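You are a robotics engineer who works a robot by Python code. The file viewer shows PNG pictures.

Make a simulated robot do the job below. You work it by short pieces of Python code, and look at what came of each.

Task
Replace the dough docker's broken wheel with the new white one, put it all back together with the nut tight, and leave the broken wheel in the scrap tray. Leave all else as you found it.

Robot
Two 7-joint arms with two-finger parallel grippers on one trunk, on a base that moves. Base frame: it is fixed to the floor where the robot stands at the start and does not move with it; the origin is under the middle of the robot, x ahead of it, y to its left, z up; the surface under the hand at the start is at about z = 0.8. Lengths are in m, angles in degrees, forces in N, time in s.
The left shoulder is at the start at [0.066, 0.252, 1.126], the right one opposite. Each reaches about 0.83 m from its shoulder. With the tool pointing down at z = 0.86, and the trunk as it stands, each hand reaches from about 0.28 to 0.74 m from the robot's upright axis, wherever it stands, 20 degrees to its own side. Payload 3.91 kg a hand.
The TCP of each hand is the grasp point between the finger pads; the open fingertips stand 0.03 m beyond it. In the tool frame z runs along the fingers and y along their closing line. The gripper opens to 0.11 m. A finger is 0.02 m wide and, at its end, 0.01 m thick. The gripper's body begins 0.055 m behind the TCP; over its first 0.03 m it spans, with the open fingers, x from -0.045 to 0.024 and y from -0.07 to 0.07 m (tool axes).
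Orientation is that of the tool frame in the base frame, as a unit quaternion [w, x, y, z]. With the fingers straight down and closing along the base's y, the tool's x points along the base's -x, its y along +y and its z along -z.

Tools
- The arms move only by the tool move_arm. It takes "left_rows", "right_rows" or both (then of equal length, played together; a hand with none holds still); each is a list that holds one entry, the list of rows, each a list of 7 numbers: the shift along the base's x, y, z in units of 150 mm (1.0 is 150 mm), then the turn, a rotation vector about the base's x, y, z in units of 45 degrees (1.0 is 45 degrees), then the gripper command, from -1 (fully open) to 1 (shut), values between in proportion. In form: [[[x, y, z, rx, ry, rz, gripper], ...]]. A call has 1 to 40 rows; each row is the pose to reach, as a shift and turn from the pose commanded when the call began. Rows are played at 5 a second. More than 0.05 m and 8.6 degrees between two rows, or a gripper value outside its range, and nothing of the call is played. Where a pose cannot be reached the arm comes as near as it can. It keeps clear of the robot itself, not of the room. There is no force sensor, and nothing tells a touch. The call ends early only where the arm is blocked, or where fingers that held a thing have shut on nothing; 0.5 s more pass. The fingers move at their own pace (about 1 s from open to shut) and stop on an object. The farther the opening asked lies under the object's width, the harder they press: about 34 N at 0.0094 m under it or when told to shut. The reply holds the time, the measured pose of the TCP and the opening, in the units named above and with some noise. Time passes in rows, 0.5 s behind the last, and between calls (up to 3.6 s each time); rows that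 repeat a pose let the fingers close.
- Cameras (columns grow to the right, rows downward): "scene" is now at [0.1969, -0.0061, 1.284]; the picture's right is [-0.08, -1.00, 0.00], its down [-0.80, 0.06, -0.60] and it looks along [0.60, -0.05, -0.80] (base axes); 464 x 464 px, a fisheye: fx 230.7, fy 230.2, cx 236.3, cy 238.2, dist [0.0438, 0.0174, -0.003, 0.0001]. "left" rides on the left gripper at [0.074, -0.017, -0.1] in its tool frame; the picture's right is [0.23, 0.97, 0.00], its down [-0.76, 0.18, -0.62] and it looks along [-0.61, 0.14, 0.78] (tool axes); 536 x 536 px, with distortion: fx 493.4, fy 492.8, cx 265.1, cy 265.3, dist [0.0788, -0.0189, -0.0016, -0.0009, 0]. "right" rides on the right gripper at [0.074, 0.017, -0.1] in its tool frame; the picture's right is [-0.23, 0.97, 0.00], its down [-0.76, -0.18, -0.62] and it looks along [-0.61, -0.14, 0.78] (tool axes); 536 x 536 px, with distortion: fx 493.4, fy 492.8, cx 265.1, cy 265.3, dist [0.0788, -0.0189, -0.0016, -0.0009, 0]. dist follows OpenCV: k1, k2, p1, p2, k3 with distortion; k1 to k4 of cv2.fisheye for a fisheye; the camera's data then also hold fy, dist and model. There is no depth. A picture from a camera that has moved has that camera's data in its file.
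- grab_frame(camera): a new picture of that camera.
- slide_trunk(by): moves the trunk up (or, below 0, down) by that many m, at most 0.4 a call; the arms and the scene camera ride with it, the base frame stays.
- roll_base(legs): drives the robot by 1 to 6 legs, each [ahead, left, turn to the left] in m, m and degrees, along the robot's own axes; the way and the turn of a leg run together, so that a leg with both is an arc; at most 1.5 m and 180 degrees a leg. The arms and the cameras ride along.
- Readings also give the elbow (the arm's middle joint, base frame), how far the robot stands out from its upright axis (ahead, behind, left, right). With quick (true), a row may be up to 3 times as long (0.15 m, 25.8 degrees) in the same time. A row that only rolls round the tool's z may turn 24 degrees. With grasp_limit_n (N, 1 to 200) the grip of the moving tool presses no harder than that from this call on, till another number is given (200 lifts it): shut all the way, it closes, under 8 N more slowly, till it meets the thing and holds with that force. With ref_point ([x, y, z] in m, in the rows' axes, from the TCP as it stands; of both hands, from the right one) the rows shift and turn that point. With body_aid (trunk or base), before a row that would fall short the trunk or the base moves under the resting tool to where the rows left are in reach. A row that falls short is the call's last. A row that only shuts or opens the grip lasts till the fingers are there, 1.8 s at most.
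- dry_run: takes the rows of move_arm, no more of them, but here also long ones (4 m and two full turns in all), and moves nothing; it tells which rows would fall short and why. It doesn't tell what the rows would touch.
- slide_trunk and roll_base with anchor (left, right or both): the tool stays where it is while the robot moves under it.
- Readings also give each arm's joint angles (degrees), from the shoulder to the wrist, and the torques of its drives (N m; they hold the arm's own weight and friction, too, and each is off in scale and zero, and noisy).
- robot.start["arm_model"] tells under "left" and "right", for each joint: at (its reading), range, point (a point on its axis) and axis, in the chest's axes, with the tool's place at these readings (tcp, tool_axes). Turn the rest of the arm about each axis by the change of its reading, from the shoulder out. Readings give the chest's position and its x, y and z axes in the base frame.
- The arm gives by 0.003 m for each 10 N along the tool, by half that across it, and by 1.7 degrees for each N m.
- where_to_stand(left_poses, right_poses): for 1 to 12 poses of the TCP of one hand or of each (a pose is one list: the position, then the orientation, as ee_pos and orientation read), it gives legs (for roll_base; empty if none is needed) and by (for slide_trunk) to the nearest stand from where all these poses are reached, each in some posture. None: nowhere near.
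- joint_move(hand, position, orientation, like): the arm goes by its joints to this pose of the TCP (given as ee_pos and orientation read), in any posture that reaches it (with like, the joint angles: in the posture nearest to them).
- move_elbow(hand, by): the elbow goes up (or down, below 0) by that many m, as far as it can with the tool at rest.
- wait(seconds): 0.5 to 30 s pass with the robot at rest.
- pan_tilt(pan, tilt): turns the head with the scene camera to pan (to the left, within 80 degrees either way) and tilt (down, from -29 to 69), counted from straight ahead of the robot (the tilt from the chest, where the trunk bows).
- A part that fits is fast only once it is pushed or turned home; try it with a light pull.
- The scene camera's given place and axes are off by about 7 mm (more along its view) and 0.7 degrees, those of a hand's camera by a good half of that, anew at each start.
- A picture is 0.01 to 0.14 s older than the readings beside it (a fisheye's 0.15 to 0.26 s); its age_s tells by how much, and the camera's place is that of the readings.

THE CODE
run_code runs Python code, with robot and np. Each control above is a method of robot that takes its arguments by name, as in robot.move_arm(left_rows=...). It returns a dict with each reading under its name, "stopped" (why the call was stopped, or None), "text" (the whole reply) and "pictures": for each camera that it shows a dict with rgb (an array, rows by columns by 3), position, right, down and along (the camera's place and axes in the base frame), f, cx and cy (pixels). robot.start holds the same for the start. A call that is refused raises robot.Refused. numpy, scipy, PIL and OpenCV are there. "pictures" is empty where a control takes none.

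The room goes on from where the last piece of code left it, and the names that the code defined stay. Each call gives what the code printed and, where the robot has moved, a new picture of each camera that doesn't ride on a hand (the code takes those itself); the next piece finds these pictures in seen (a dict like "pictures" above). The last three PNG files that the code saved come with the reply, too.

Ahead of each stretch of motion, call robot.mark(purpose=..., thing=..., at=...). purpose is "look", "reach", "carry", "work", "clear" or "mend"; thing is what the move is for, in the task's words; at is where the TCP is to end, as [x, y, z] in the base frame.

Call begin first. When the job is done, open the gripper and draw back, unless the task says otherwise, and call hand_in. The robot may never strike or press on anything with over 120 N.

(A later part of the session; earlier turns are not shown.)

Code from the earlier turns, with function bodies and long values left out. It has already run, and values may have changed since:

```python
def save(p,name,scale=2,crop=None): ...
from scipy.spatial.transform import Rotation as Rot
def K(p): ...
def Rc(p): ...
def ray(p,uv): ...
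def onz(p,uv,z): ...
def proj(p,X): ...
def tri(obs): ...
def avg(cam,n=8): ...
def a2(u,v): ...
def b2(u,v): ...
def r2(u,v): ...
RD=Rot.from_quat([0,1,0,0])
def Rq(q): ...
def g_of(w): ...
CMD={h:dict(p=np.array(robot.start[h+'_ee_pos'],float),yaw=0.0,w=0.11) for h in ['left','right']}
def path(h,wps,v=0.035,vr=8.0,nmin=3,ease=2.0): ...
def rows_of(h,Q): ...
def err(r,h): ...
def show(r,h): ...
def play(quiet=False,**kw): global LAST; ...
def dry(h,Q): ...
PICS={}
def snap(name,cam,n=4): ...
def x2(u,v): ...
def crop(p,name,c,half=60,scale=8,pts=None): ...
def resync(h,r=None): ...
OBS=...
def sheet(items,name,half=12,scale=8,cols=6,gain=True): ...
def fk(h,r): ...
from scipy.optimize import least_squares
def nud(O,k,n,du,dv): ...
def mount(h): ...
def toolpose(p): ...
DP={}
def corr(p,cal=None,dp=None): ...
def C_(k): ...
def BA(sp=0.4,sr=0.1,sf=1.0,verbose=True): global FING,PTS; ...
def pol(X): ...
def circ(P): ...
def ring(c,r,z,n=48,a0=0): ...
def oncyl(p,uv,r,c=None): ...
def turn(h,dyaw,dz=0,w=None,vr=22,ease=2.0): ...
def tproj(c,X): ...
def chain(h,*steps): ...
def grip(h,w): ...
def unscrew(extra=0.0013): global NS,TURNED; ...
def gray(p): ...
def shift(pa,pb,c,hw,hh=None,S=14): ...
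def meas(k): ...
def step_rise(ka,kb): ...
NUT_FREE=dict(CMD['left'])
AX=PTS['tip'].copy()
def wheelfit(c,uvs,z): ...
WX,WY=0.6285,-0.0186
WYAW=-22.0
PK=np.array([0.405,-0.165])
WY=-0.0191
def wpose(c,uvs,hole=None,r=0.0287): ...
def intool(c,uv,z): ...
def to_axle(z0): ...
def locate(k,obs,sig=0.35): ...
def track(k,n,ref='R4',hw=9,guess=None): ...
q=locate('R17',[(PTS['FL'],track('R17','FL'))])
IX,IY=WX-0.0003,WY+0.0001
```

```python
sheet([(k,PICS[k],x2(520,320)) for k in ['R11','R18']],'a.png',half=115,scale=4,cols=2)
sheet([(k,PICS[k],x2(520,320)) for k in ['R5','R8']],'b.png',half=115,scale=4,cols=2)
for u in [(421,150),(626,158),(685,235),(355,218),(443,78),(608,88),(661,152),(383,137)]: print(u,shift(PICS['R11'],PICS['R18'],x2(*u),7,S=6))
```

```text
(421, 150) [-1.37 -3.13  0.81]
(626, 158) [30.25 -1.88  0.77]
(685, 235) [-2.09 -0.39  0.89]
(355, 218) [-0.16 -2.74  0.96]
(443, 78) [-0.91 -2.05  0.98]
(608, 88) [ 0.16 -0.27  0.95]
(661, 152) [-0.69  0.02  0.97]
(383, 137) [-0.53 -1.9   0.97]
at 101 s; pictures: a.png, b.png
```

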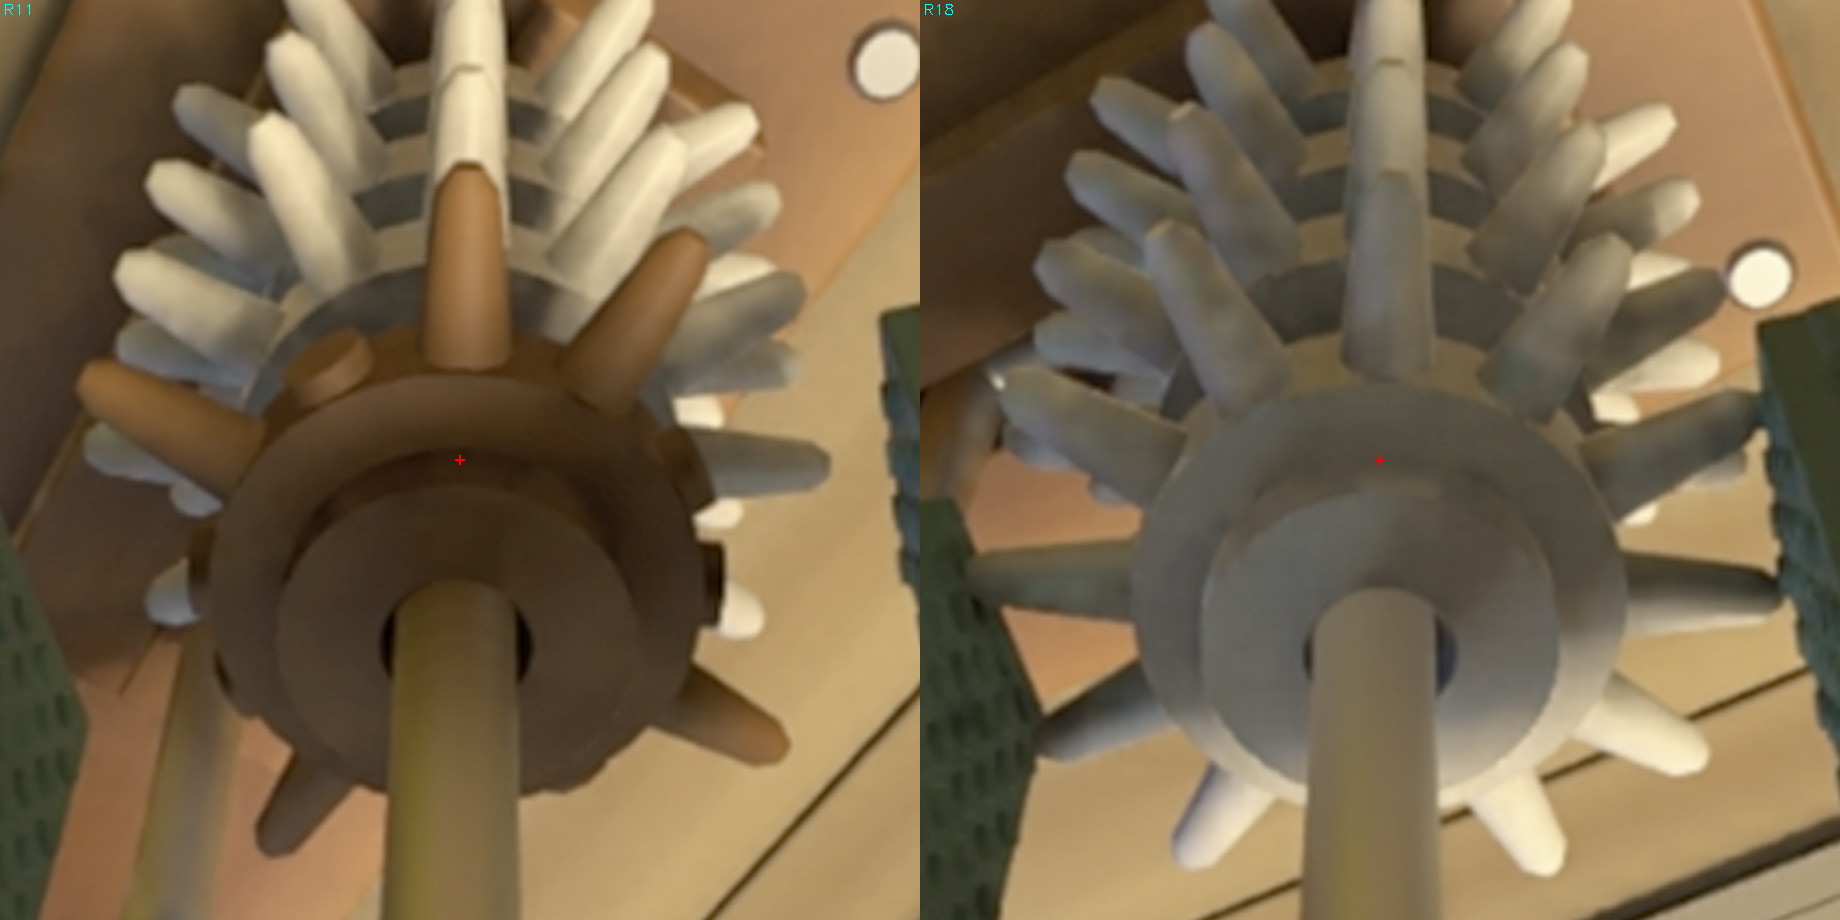

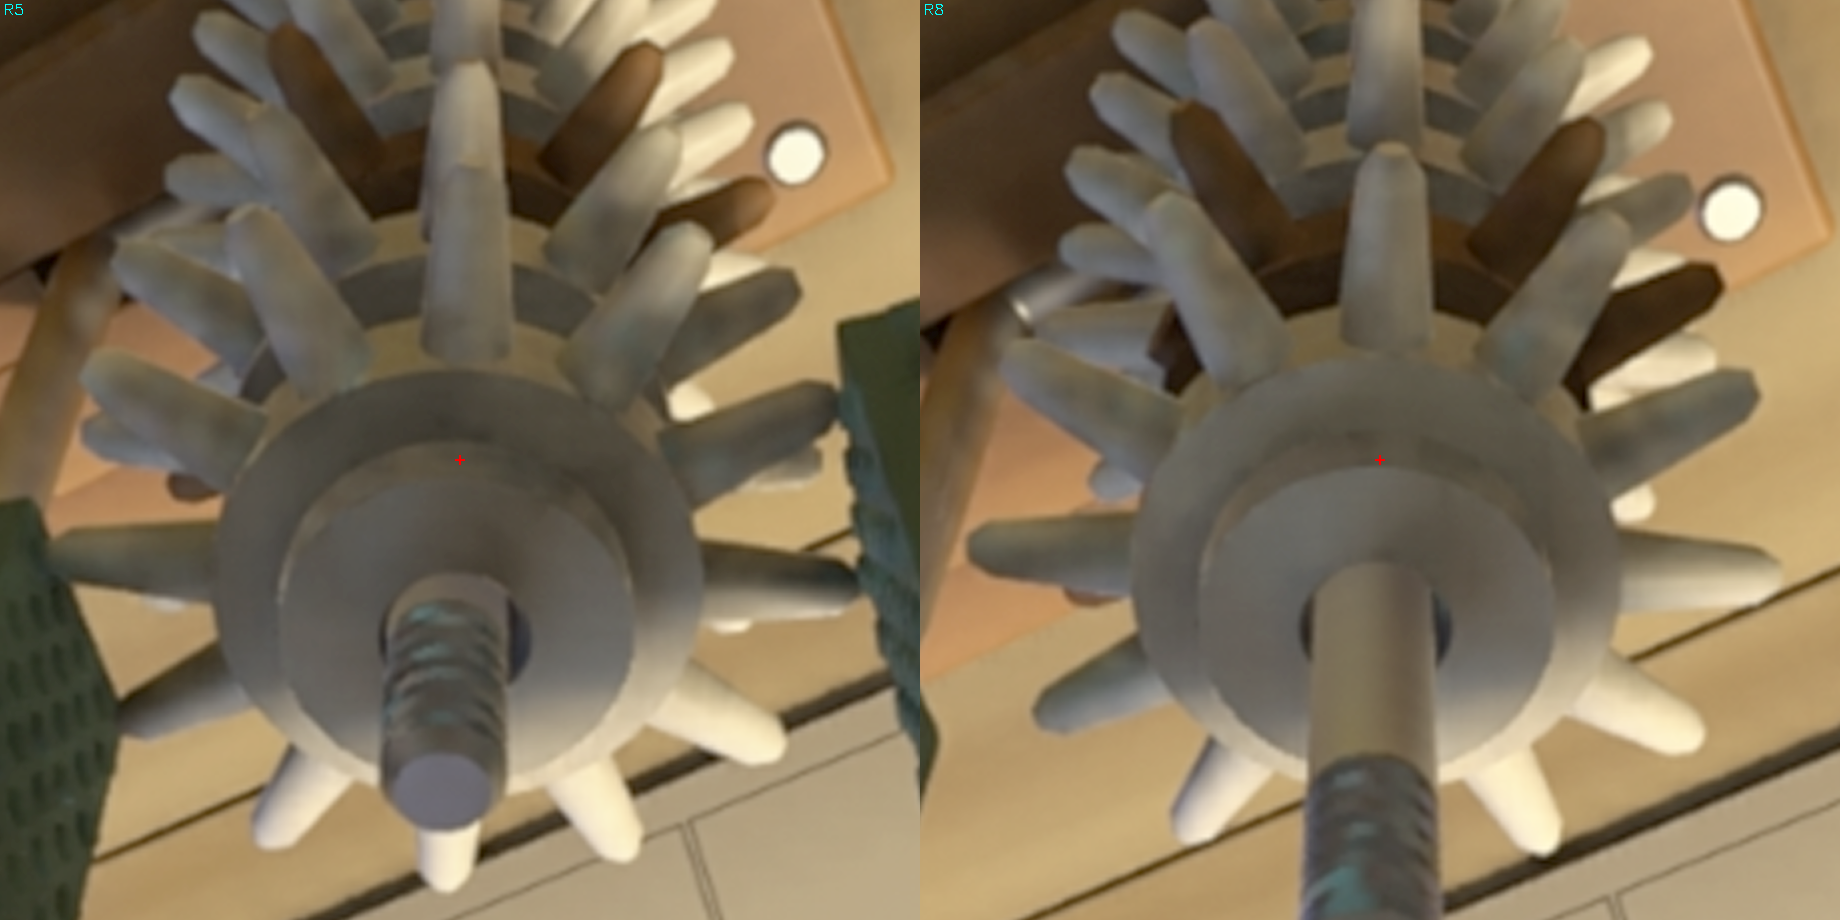

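```python
robot.mark(purpose='work',thing='new white wheel',at=[IX,IY,0.92])
r=play(right=path('right',[((IX,IY,0.92),WYAW,0)],nmin=2))
snap('R19','right'); print(toolpose(PICS['R19'])[0])
sheet([(k,PICS[k],x2(520,320)) for k in ['R18','R19']],'a.png',half=115,scale=4,cols=2)
for n,u in dict(screw=(710,229),low=(608,88),low2=(661,152),w3=(685,235),new1=(675,465),new2=(600,518),new3=(428,515),thread=(515,580)).items(): print(n,shift(PICS['R18'],PICS['R19'],x2(*u),8,S=10))
```

```text
right t 101.2 stop None pos [0.6279, -0.0186, 0.9242] yaw -22.0 dmm [-0.3  0.4  4.2] drot [ 0.2 -0.2  0.3] w 0.0548 
   q [122.7, 4.2, -101.4, 65.0, -80.8, 82.0, -98.6] tq [13.71, 0.99, 3.28, -0.76, 0.08, 0.0, 0.16] elb [0.4489, -0.2674, 1.15]
[ 0.6278 -0.0188  0.923 ]
screw [-0.75  1.33  0.98]
low [-0.91  1.58  0.99]
low2 [-1.11  1.67  0.99]
w3 [-0.81  1.57  0.98]
new1 [0.29 0.16 0.99]
new2 [ 0.05 -0.01  1.  ]
new3 [0.01 0.01 1.  ]
thread [-2.07  3.78  0.98]
at 101 s; pictures: scene, a.png
```

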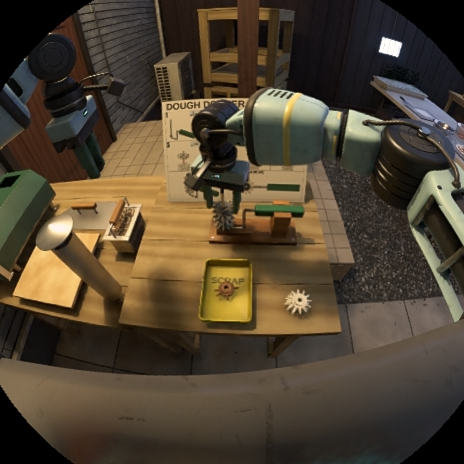

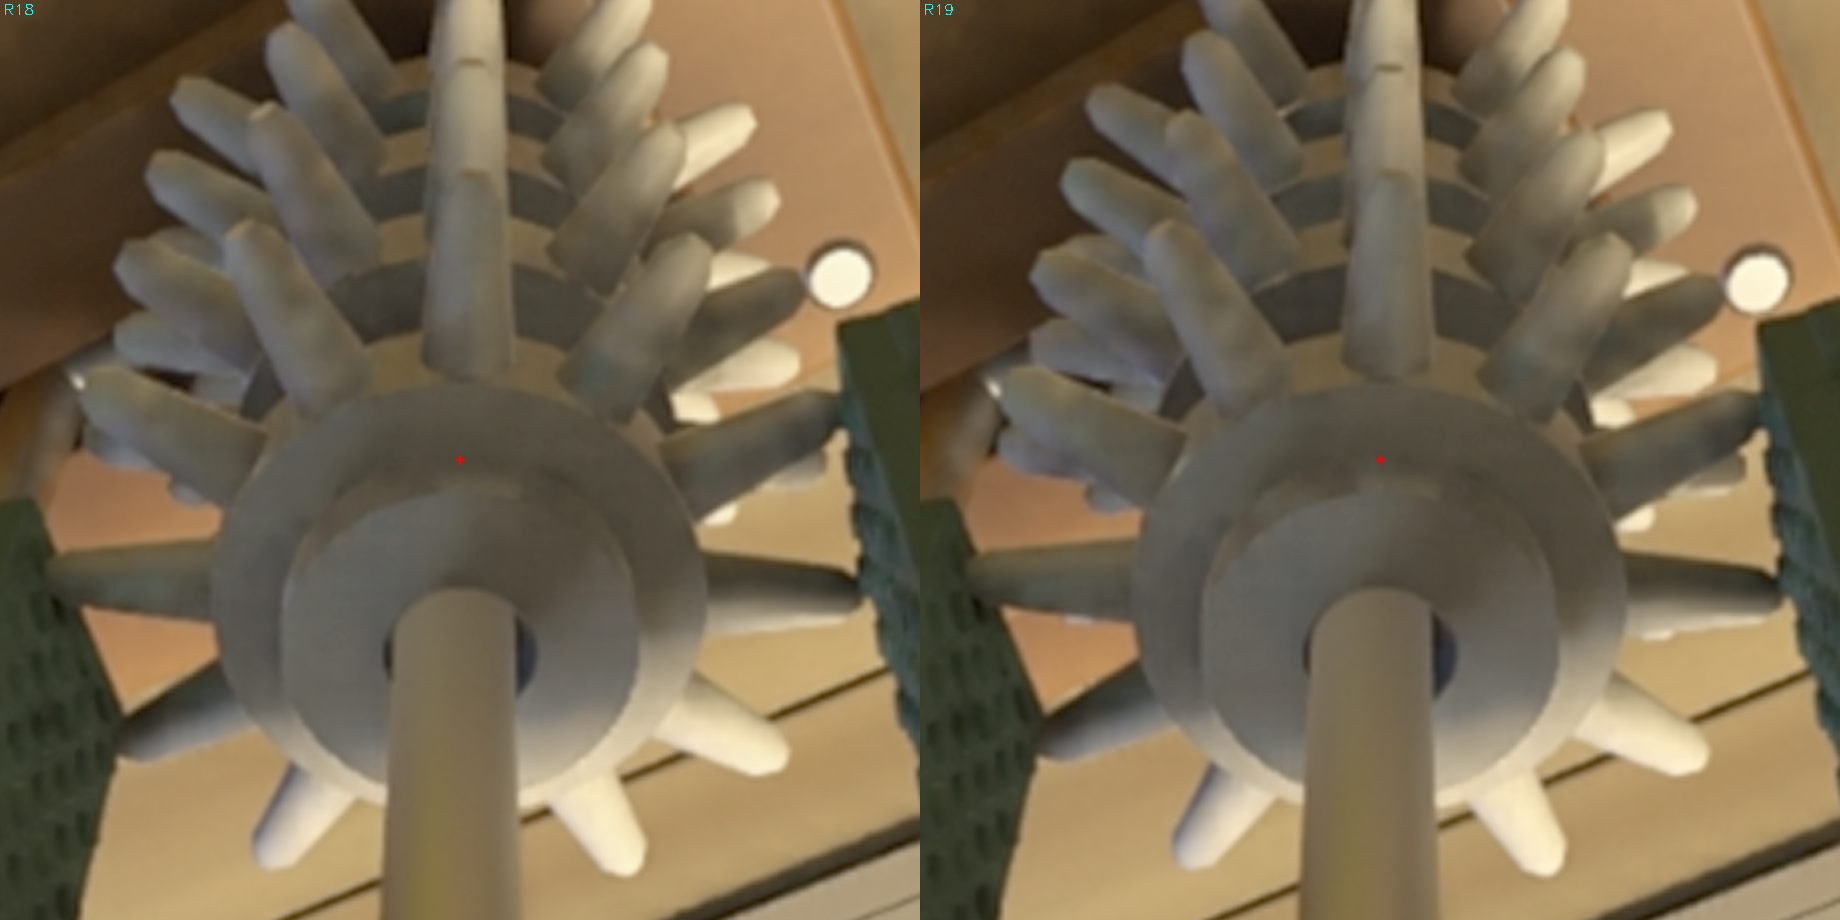

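```python
def to_park(z):
    return path('right',[((IX,IY,0.995),WYAW,0.066,0.025),((0.585,-0.047,1.012),WYAW,0.069,0.03),((0.43,-0.15,0.94),WYAW,0.072),((PK[0],PK[1],z+0.018),WYAW,0.072,0.03),((PK[0],PK[1],z),WYAW,0.072,0.014)],v=0.04)
robot.mark(purpose='reach',thing='second white wheel',at=[PK[0],PK[1],0.8525])
Q=chain('right',lambda:np.array([[IX,IY,0.9235,WYAW,0]]),lambda:grip('right',0.066),lambda:to_park(0.8745))
r=play(right=Q)
save(snap('R20','right'),'r.png',2); print(toolpose(PICS['R20'])[0]); print(shift(PICS['R14'],PICS['R20'],x2(517,324),40))
```

```text
right t 105.3 stop None pos [0.404, -0.1633, 0.8743] yaw -22.0 dmm [-1.   1.7 -0.2] drot [0.  0.1 0.3] w 0.0717 
   q [124.1, 39.0, -110.8, 131.9, -97.3, 74.0, -65.3] tq [10.0, 0.59, 3.61, 1.1, 0.14, 0.02, 0.18] elb [0.3892, -0.4608, 1.1484]
[ 0.4044 -0.1636  0.8747]
[-4.69  7.6   0.95]
at 105 s; pictures: scene, r.png
```

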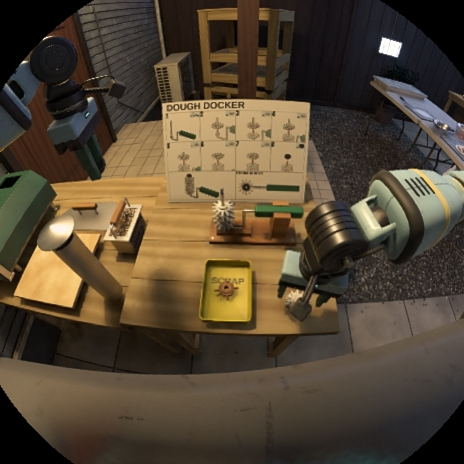

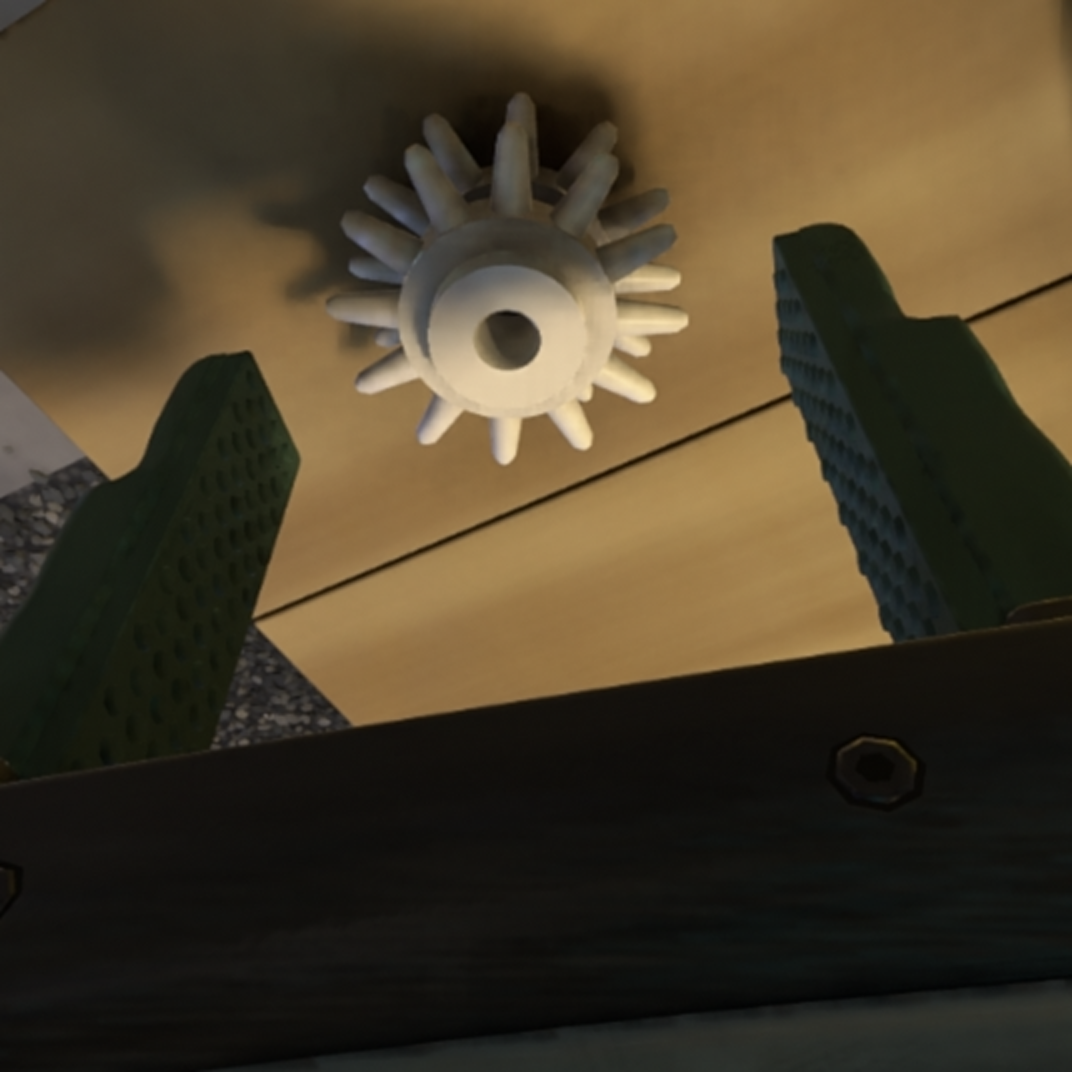

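```python
c=C_('R20')
x,e=wpose(c,np.array([x2(*u) for u in [(326,307),(342,216),(412,144),(514,120),(614,154),(677,229),(689,321),(655,399),(589,449),(504,465),(420,444),(355,389)]]),x2(508,340));print(x,e)
hh=intool(c,x2(508,340),0.0372);print(hh)
t=CMD['right']['p']+c['R']@np.array([hh[0]/1000,hh[1]/1000,0.0218]); print(t)
r=play(right=chain('right',lambda:path('right',[(t,WYAW,0.072)],v=0.012),lambda:grip('right',0)))
snap('R21','right'); s=shift(PICS['R7'],PICS['R21'],x2(518,409),45); print(s)
def check_align(k):
    q=locate(k,[(PTS['FL'],track(k,'FL')),(PTS['cw'],track(k,'cw',hw=16))])
    hd=intool(q,np.array(x2(518,410))+shift(PICS['R7'],PICS[k],x2(518,409),45)[:2],0.0153); print('held',hd)
    d=q['R'].T@(AX-q['t'])*1000-hd; d[2]=0; print('need',q['R']@d); return q['R']@d/1000
if abs(r['right_gripper_width']-0.0548)<0.002 and abs(s[1])<6:
    robot.mark(purpose='carry',thing='second white wheel',at=[IX,IY,0.9415])
    WX,WY=IX,IY
    r=play(right=to_axle(0))
    save(snap('R22','right'),'r.png',2); d=check_align('R22')
```

```text
[-0.47 -1.79 45.25  0.45] 0.65
[-0.7566 -1.8308 37.2   ]
[ 0.405  -0.1669  0.8527]
right t 107.5 stop None pos [0.4044, -0.1667, 0.8544] yaw -22.0 dmm [-0.6  0.2  1.7] drot [0.  0.1 0.3] w 0.0551 
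   q [121.5, 39.1, -112.4, 131.1, -100.7, 72.9, -65.4] tq [10.4, 0.35, 3.53, 1.22, 0.2, 0.07, 0.13] elb [0.3919, -0.46, 1.1389]
[-0.11 -2.79  0.99]
right t 110.7 stop None pos [0.6277, -0.0178, 1.0021] yaw -22.0 dmm [-0.5  1.2  1.1] drot [0.  0.1 0.3] w 0.0548 
   q [128.9, 3.9, -98.6, 63.4, -76.0, 88.2, -100.0] tq [15.0, 1.72, 3.6, -1.17, 0.12, -0.01, 0.17] elb [0.4442, -0.2661, 1.1912]
R22 t [ 0.6284 -0.0182  1.0013] tilt [ 0.1  -0.    0.42] res [-0.1  0.1  0.3 -0.1] axle tip in tool [-0.22 -0.53 40.03]
held [ 0.2343  0.2382 15.3   ]
need [ 0.1359 -0.8814 -0.0016]
at 111 s; pictures: scene, r.png
```

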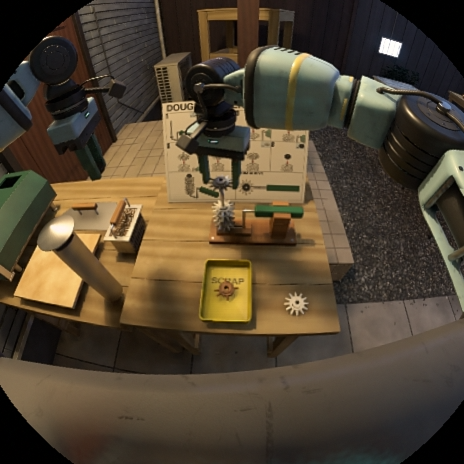

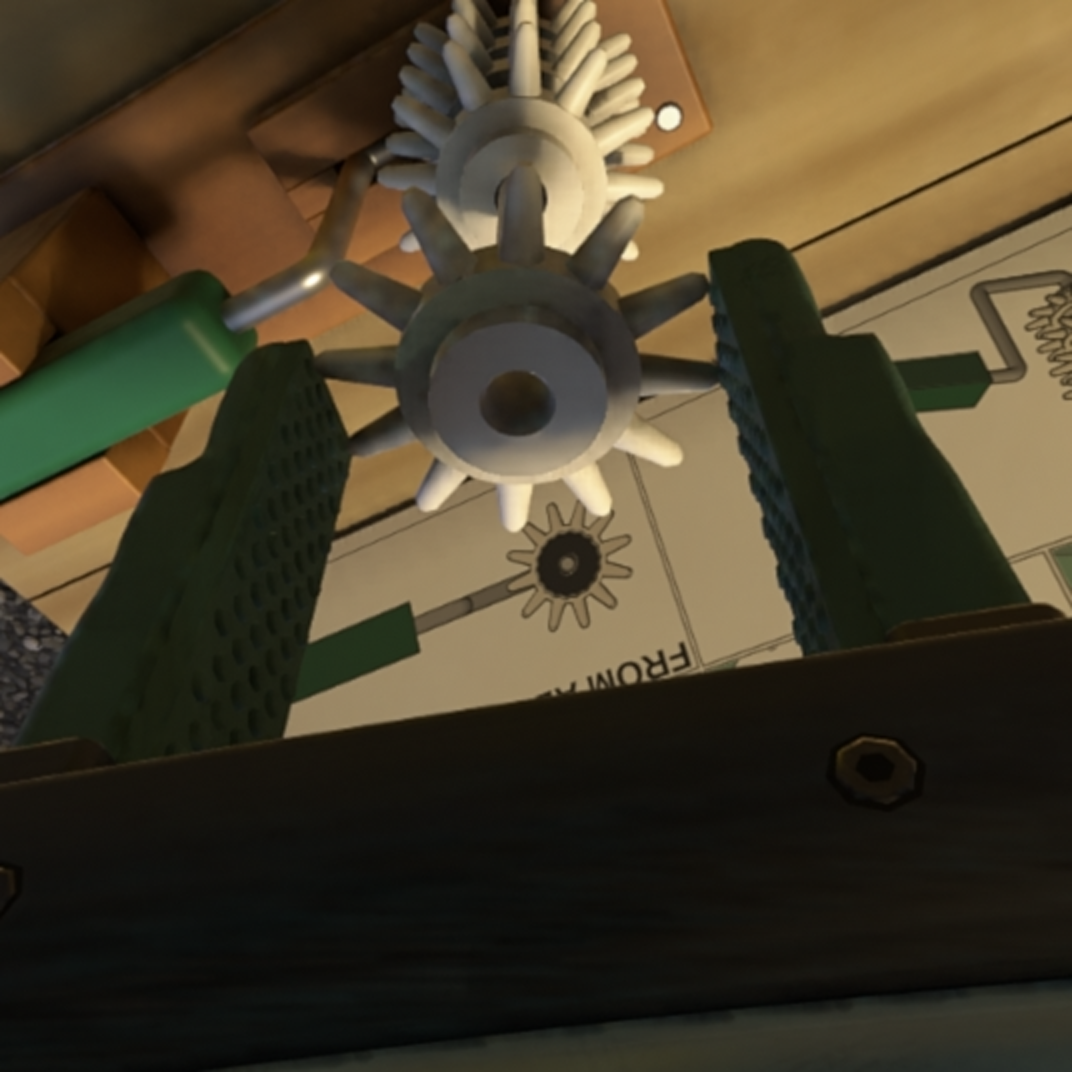

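```python
def insert(d,zend,k0,k1,k2):
    global IX,IY
    IX,IY=CMD['right']['p'][:2]+0.7*d[:2]
    r=play(right=path('right',[((IX,IY,0.998),WYAW,0),((IX,IY,0.986),WYAW,0)],v=0.0045))
    snap(k1,'right'); s=shift(PICS[k0],PICS[k1],x2(518,409),45); dz=(r['right_ee_pos'][2]+toolpose(PICS[k1])[0][2])/2-0.986; print(s,dz)
    if abs(s[0])<1.5 and abs(s[1])<1.5 and dz<0.003 and not r['stopped']:
        r=play(right=path('right',[((IX,IY,zend+0.008),WYAW,0,0.011),((IX,IY,zend),WYAW,0,0.004)]))
        save(snap(k2,'right'),'r.png',2); print(toolpose(PICS[k2])[0])
    else: save(PICS[k1],'r.png',2); print('NOT ENTERED?')
insert(d,0.9405,'R22','R23','R24')
```

```text
right t 112.1 stop None pos [0.628, -0.0195, 0.988] yaw -22.0 dmm [-0.3  0.1  2. ] drot [0.  0.1 0.3] w 0.0548 
   q [127.7, 4.3, -99.2, 64.3, -76.9, 86.9, -99.5] tq [15.3, 1.5, 3.74, -1.25, 0.12, 0.01, 0.17] elb [0.446, -0.2685, 1.1855]
[ 0.04 -0.05  0.99] 0.0012143435707090422
right t 113.8 stop None pos [0.6282, -0.0198, 0.9416] yaw -22.0 dmm [-0.1 -0.2  1.1] drot [0.  0.1 0.3] w 0.0548 
   q [123.7, 4.4, -101.0, 65.0, -79.6, 83.2, -99.0] tq [14.86, 0.47, 3.83, -1.22, 0.12, 0.11, 0.14] elb [0.4467, -0.2705, 1.1631]
[ 0.6275 -0.0208  0.9417]
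at 114 s; pictures: scene, r.png
```

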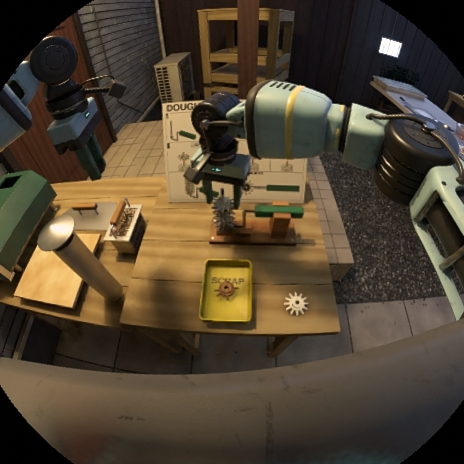

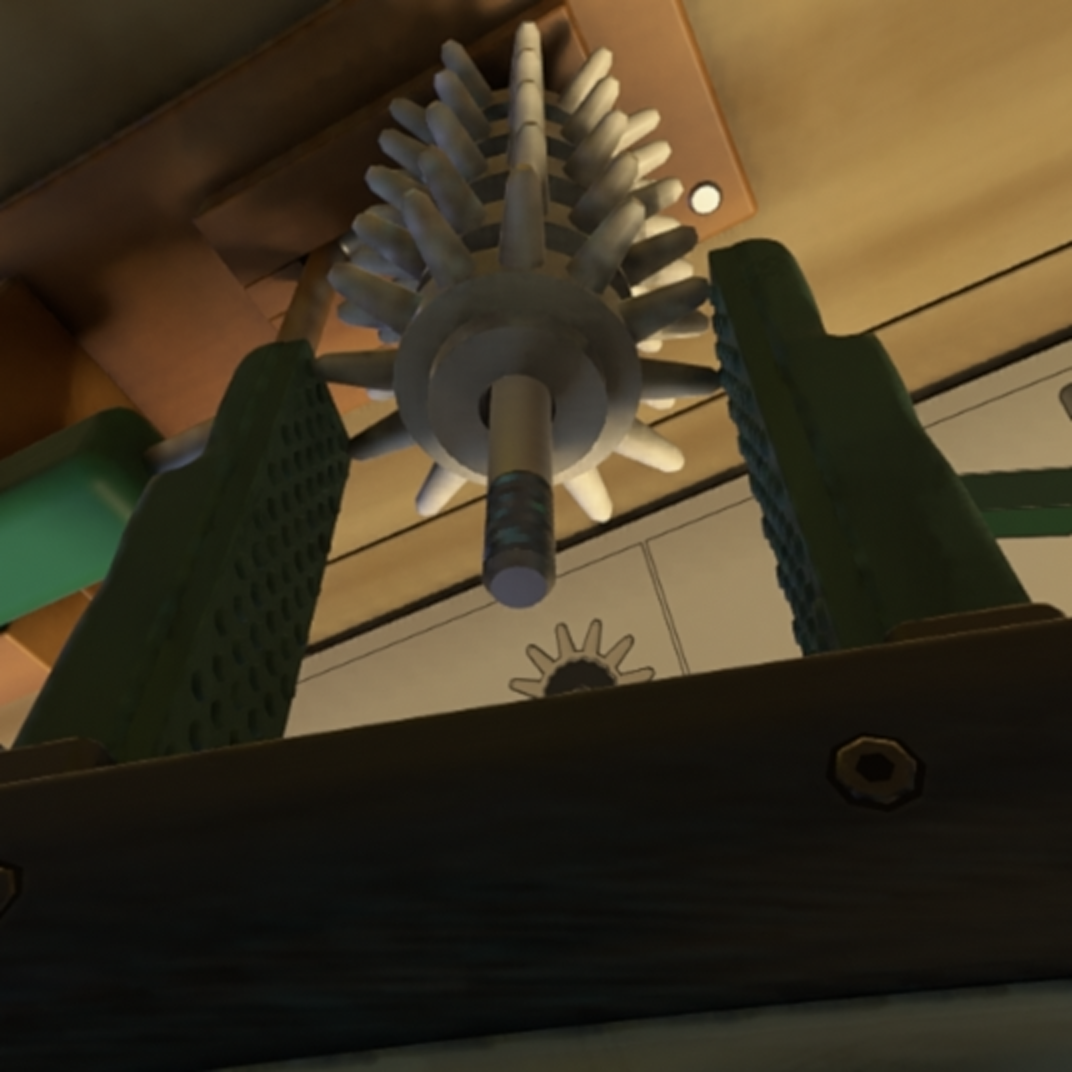

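```python
robot.mark(purpose='reach',thing='top white wheel',at=[PK[0],PK[1],0.8345])
Q=chain('right',lambda:grip('right',0.066),lambda:to_park(0.8562))
r=play(right=Q)
save(snap('R25','right'),'r.png',2); print(toolpose(PICS['R25'])[0]); s=shift(PICS['R20'],PICS['R25'],x2(508,340),40); print(s)
c=C_('R25'); hh=intool(c,np.array(x2(508,340))+s[:2],0.0372);print(hh)
```

```text
right t 117.5 stop None pos [0.4055, -0.1654, 0.8563] yaw -22.0 dmm [ 0.5 -0.4  0.1] drot [0.  0.2 0.3] w 0.0724 
   q [121.4, 38.8, -112.1, 130.6, -100.3, 73.0, -65.6] tq [9.88, -0.09, 3.52, 1.46, 0.05, 0.02, 0.19] elb [0.3871, -0.4586, 1.1433]
[ 0.4047 -0.1661  0.8569]
[ 3.36 -4.26  0.98]
[ 0.3886 -0.5061 37.2   ]
at 118 s; pictures: scene, r.png
```

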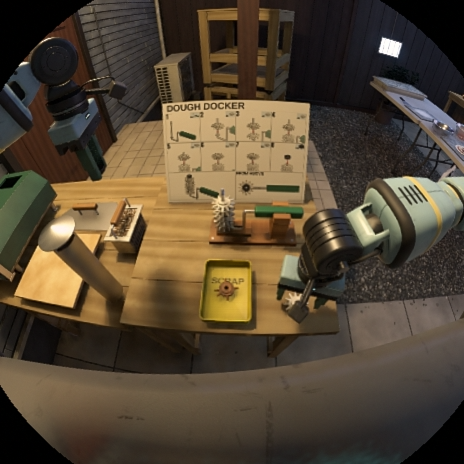

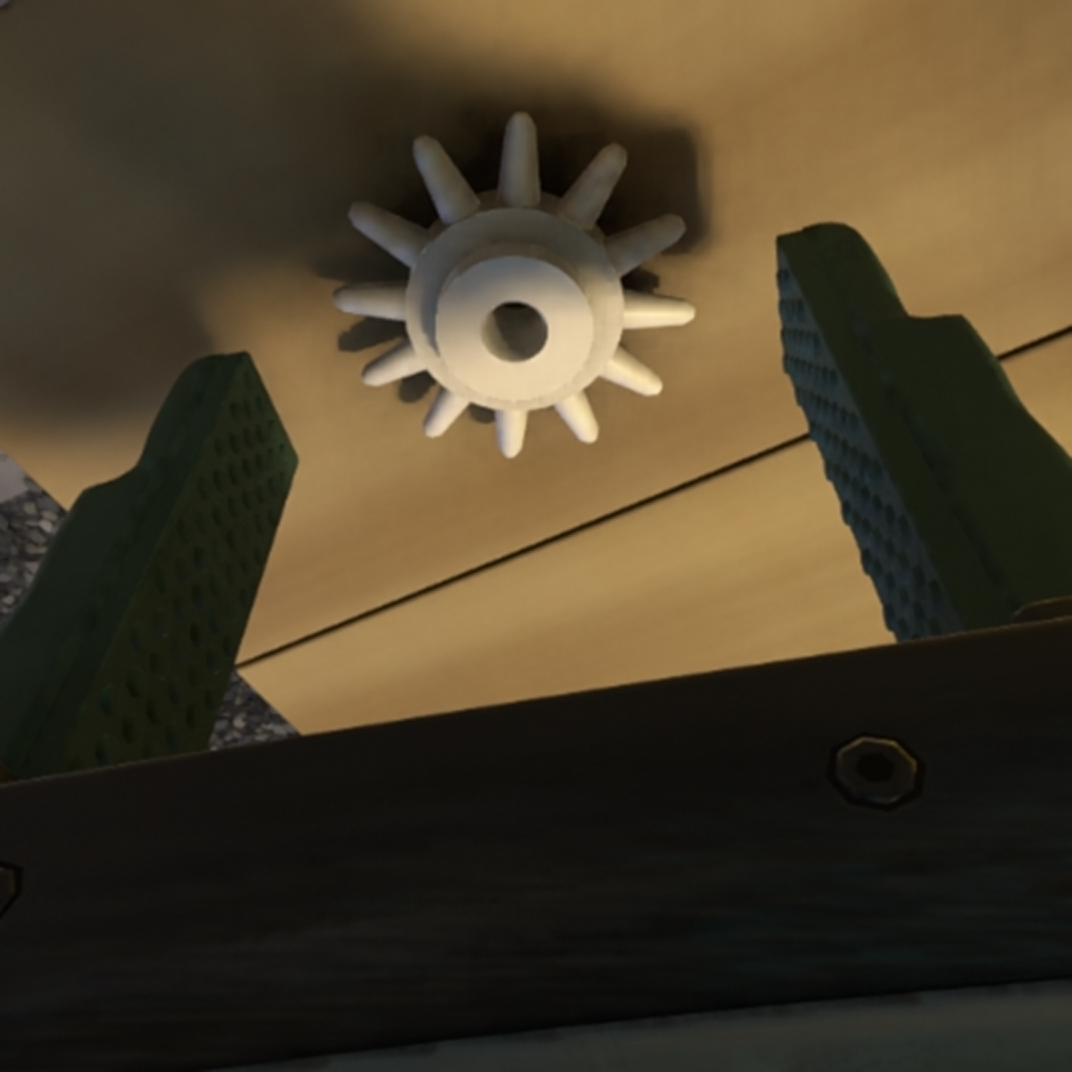

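```python
t=CMD['right']['p']+c['R']@np.array([hh[0]/1000,hh[1]/1000,0.0218]); print(t)
r=play(right=chain('right',lambda:path('right',[(t,WYAW,0.072)],v=0.012),lambda:grip('right',0)))
snap('R26','right'); s=shift(PICS['R7'],PICS['R26'],x2(518,409),45); print(s)
if abs(r['right_gripper_width']-0.0548)<0.002 and abs(s[1])<6:
    WX,WY=0.6283,-0.0193
    robot.mark(purpose='carry',thing='top white wheel',at=[WX,WY,0.9595])
    r=play(right=to_axle(0))
    save(snap('R27','right'),'q.png',1.5); d=check_align('R27')
    if np.linalg.norm(d)<0.0018 and not r['stopped']: insert(d,0.9585,'R27','R28','R29')
```

```text
[ 0.4044 -0.1653  0.8344]
right t 119.8 stop None pos [0.4039, -0.1656, 0.8353] yaw -22.0 dmm [-0.5 -0.3  0.9] drot [0.  0.2 0.3] w 0.0549 
   q [118.6, 38.3, -113.6, 129.5, -103.9, 71.7, -65.2] tq [10.29, 0.02, 3.48, 1.43, 0.11, 0.01, 0.13] elb [0.3897, -0.4585, 1.1276]
[0.97 1.83 1.  ]
right t 123.1 stop None pos [0.6277, -0.0192, 1.0018] yaw -22.0 dmm [-0.6  0.1  0.8] drot [-0.2  0.2  0.3] w 0.055 
   q [129.1, 3.8, -98.5, 63.3, -76.2, 88.7, -99.9] tq [15.28, 1.49, 3.72, -1.35, 0.06, -0.06, 0.19] elb [0.4402, -0.2649, 1.1933]
R27 t [ 0.6284 -0.0191  1.0017] tilt [-0.09  0.02  0.38] res [-0.1  0.   0.2 -0. ] axle tip in tool [ 0.15  0.48 40.48]
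held [-0.9375  0.1736 15.3   ]
need [-0.8964  0.6877 -0.0008]
right t 124.4 stop None pos [0.6265, -0.0182, 0.9877] yaw -22.0 dmm [-1.2  0.6  1.7] drot [-0.2  0.   0.3] w 0.055 
   q [127.9, 4.0, -99.1, 64.1, -77.1, 87.4, -99.3] tq [14.92, 1.47, 3.76, -1.66, 0.12, -0.04, 0.15] elb [0.442, -0.2625, 1.1855]
[-0.05 -0.24  0.99] 0.0019888220818664593
right t 126.0 stop None pos [0.6268, -0.0191, 0.9592] yaw -22.0 dmm [-0.9 -0.3  0.7] drot [-0.2  0.   0.2] w 0.0549 
   q [125.4, 4.1, -100.2, 64.6, -78.7, 85.0, -98.9] tq [14.94, 0.41, 3.66, -0.89, 0.14, -0.13, 0.19] elb [0.4469, -0.2655, 1.1695]
[ 0.6283 -0.0188  0.9596]
at 126 s; pictures: scene, q.png, r.png
```

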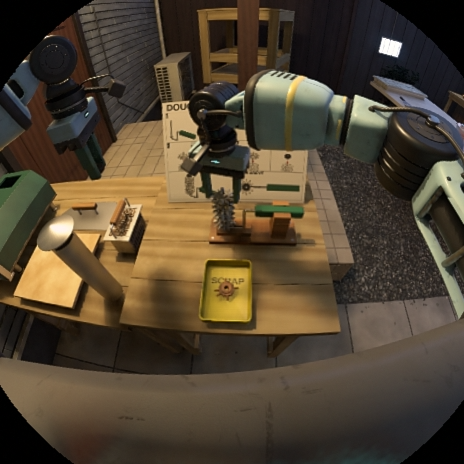

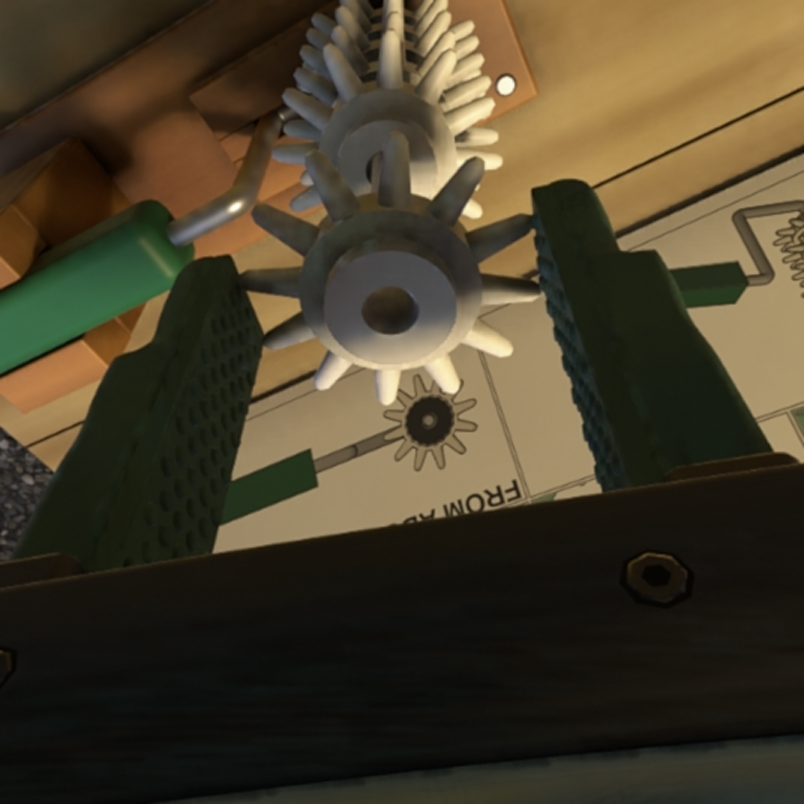

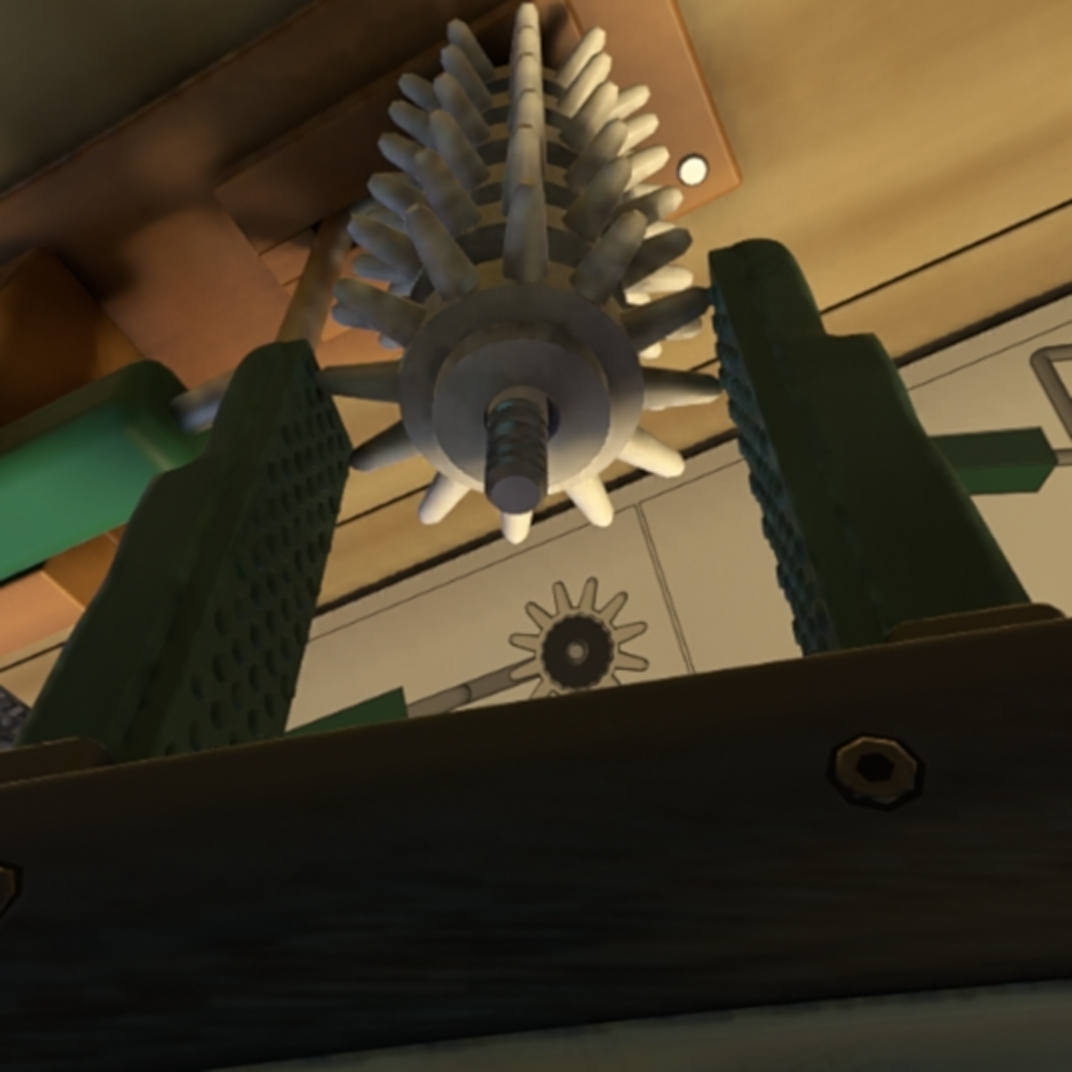

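```python
QR=chain('right',lambda:grip('right',0.07),lambda:path('right',[((IX,IY,1.003),WYAW,0.07,0.025),((0.605,-0.075,1.045),WYAW,0.07),((0.52,-0.27,1.09),-15,0.07)],v=0.04))
NX,NY=NUT_FREE['p'][:2]
QL=path('left',[((0.622,0.02,1.04),101,0),((NX,NY,1.015),101,0,0.022),((NX,NY,0.999),101,0,0.009)],v=0.035)
QL=np.vstack([grip('left',0)]*5+[QL]); n=max(len(QL),len(QR))
pad=lambda Q:np.vstack([Q]+[Q[-1]]*(n-len(Q)))
print(np.round(pad(QL)[:,1]-pad(QR)[:,1],3))
tx=robot.dry_run(left_rows=[rows_of('left',pad(QL))],right_rows=[rows_of('right',pad(QR))])['text'];print(tx)
if 'every row' in tx:
    robot.mark(purpose='carry',thing='nut',at=[NX,NY,0.981])
    r=play(left=QL,right=QR,grasp_limit_n=200)
    save(snap('L8','left'),'l.png',2)
    print(shift(PICS['L7'],PICS['L8'],x2(512,450),40,30))
    for k in ['L7','L8']: q=locate(k,[(PTS['FL'],track(k,'FL',ref='L7'))])
    q=locate('U6',[(PTS['FL'],track('U6','FL',ref='L6'))])
```

```text
[0.239 0.239 0.239 0.242 0.275 0.294 0.293 0.289 0.29  0.296 0.302 0.292
 0.269 0.253 0.251 0.251 0.251]
every row is in reach
left t 130.1 stop None pos [0.6285, -0.0215, 0.9994] yaw 101.0 dmm [ 0.2 -2.7  0.4] drot [-0.  -0.  -0.3] w 0.0289 
   q [124.6, 4.4, -91.5, 63.5, 96.7, -92.4, 159.9] tq [23.11, 0.48, 6.11, -0.72, -0.22, 0.06, -0.13] elb [0.4436, 0.2284, 1.172]
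right t 130.1 stop None pos [0.5178, -0.2701, 1.0909] yaw -15.0 dmm [-2.2 -0.1  0.9] drot [ 0.1 -0.2 -0.1] w 0.0696 
   q [141.1, 50.1, -94.2, 106.5, -71.5, 98.9, -107.7] tq [10.66, -2.06, 4.23, -1.94, 0.09, 0.01, 0.14] elb [0.3337, -0.5083, 1.2243]
[0.04 0.02 0.99]
L7 t [ 0.6291 -0.0188  1.0147] tilt [-0.19  0.1  -0.13] res [ 0. -0.] axle tip in tool [-0.41  0.51 53.44]
L8 t [ 0.6289 -0.0201  0.999 ] tilt [ 0.03 -0.16 -0.21] res [-0.1 -0. ] axle tip in tool [-1.48  0.34 37.76]
U6 t [ 0.6295 -0.0193  0.9842] tilt [-0.1   0.07 -0.17] res [-0.  0.] axle tip in tool [-0.85  0.85 22.9 ]
at 130 s; pictures: scene, l.png
```

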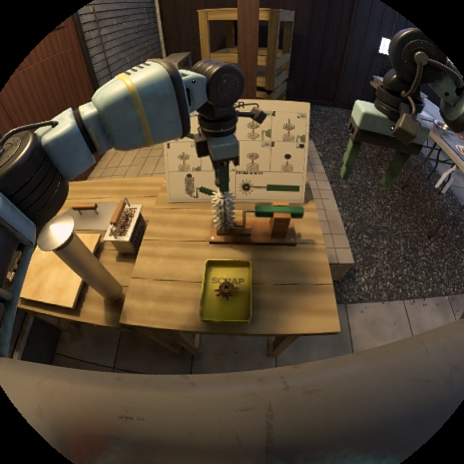

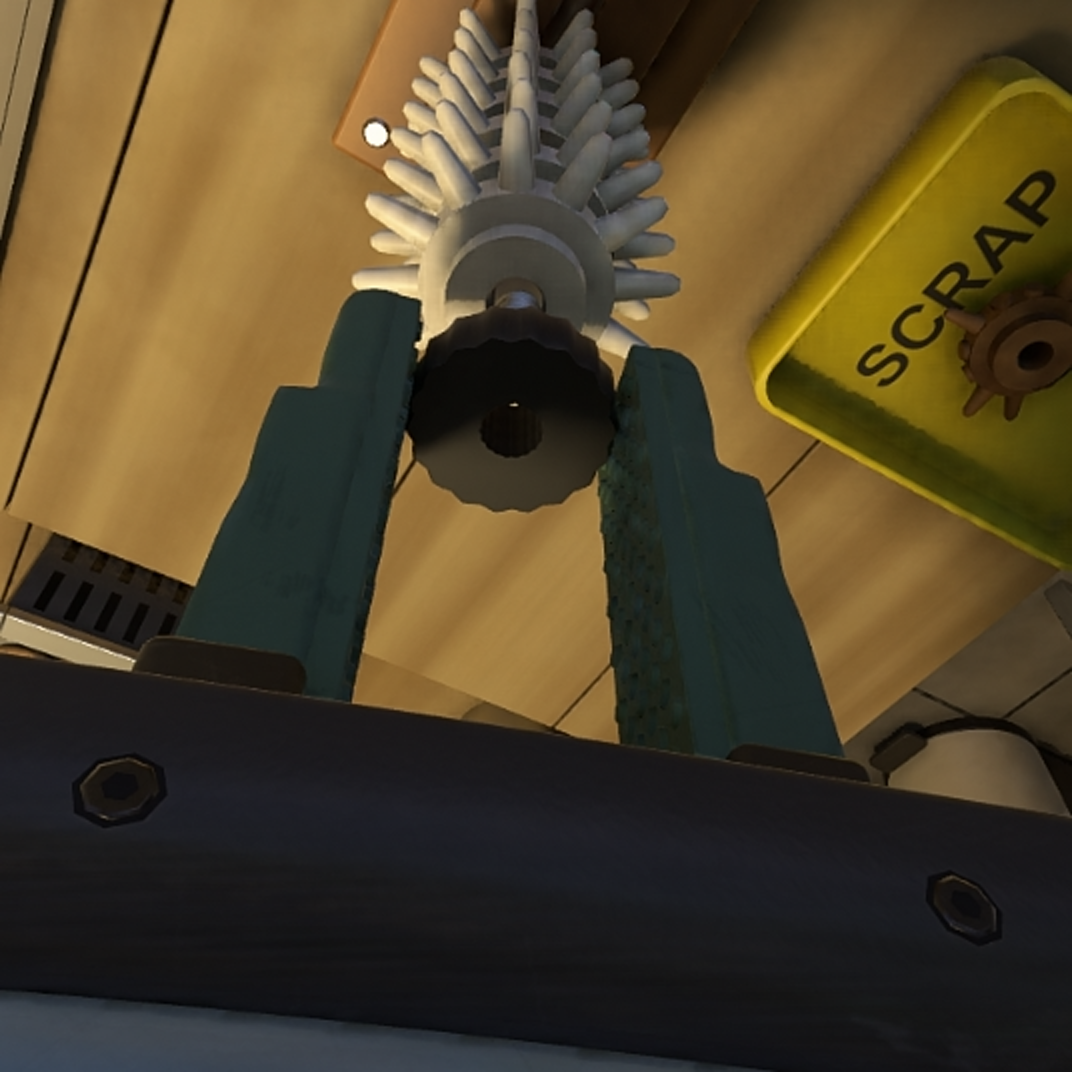

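```python
c7,c8,cu=C_('L7'),C_('L8'),C_('U6')
sheet([('L7',c7,x2(516,270)),('L8',c8,x2(516,300)),('L8',c8,x2(512,430)),('U6',cu,x2(512,430))],'a.png',half=20,scale=10,cols=4)
print('nut hole',intool(c8,x2(511.5,429.5),0.0167))
print('L7 wheel hole',intool(c7,x2(516,260),1.0147-0.9445),'L8',intool(c8,x2(516,304),0.999-0.9445))
print('thread edge L7',intool(c7,x2(518,247),1.0147-0.9475),'L8',intool(c8,x2(517,291),0.999-0.9475))
```

```text
nut hole [-0.4406 -0.1031 16.7   ]
L7 wheel hole [ 1.0504 -0.6688 70.2   ] L8 [ 0.1911 -0.2254 54.5   ]
thread edge L7 [ 4.701  -1.0519 67.2   ] L8 [ 3.8655 -0.8046 51.5   ]
at 130 s; pictures: a.png
```

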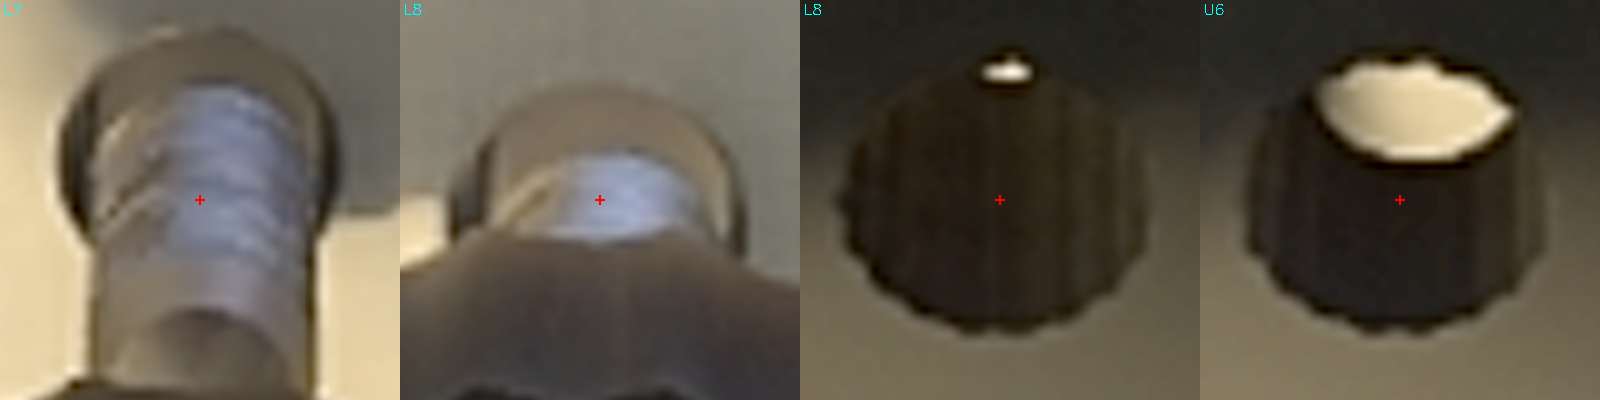

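```python
NX,NY=0.6281,-0.0184
r=play(left=path('left',[((NX,NY,0.997),101,0),((NX,NY,0.985),101,0)],v=0.004))
snap('L9','left'); q=locate('L9',[(PTS['FL'],track('L9','FL',ref='L6'))])
sheet([(k,PICS[k],x2(512,385)) for k in ['U6','L9']],'a.png',half=72,scale=5,cols=2)
```

```text
left t 131.7 stop None pos [0.6294, -0.0202, 0.9846] yaw 101.0 dmm [ 1.3 -1.8 -0.4] drot [-0.  -0.  -0.3] w 0.0289 
   q [123.3, 4.6, -91.8, 63.9, 95.8, -91.4, 160.0] tq [22.89, -0.61, 6.37, -0.8, -0.13, -0.07, -0.23] elb [0.4442, 0.2282, 1.1637]
L9 t [ 0.6298 -0.0192  0.985 ] tilt [-0.01 -0.11 -0.21] res [-0.  0.] axle tip in tool [-0.81  1.26 23.74]
at 132 s; pictures: scene, a.png
```

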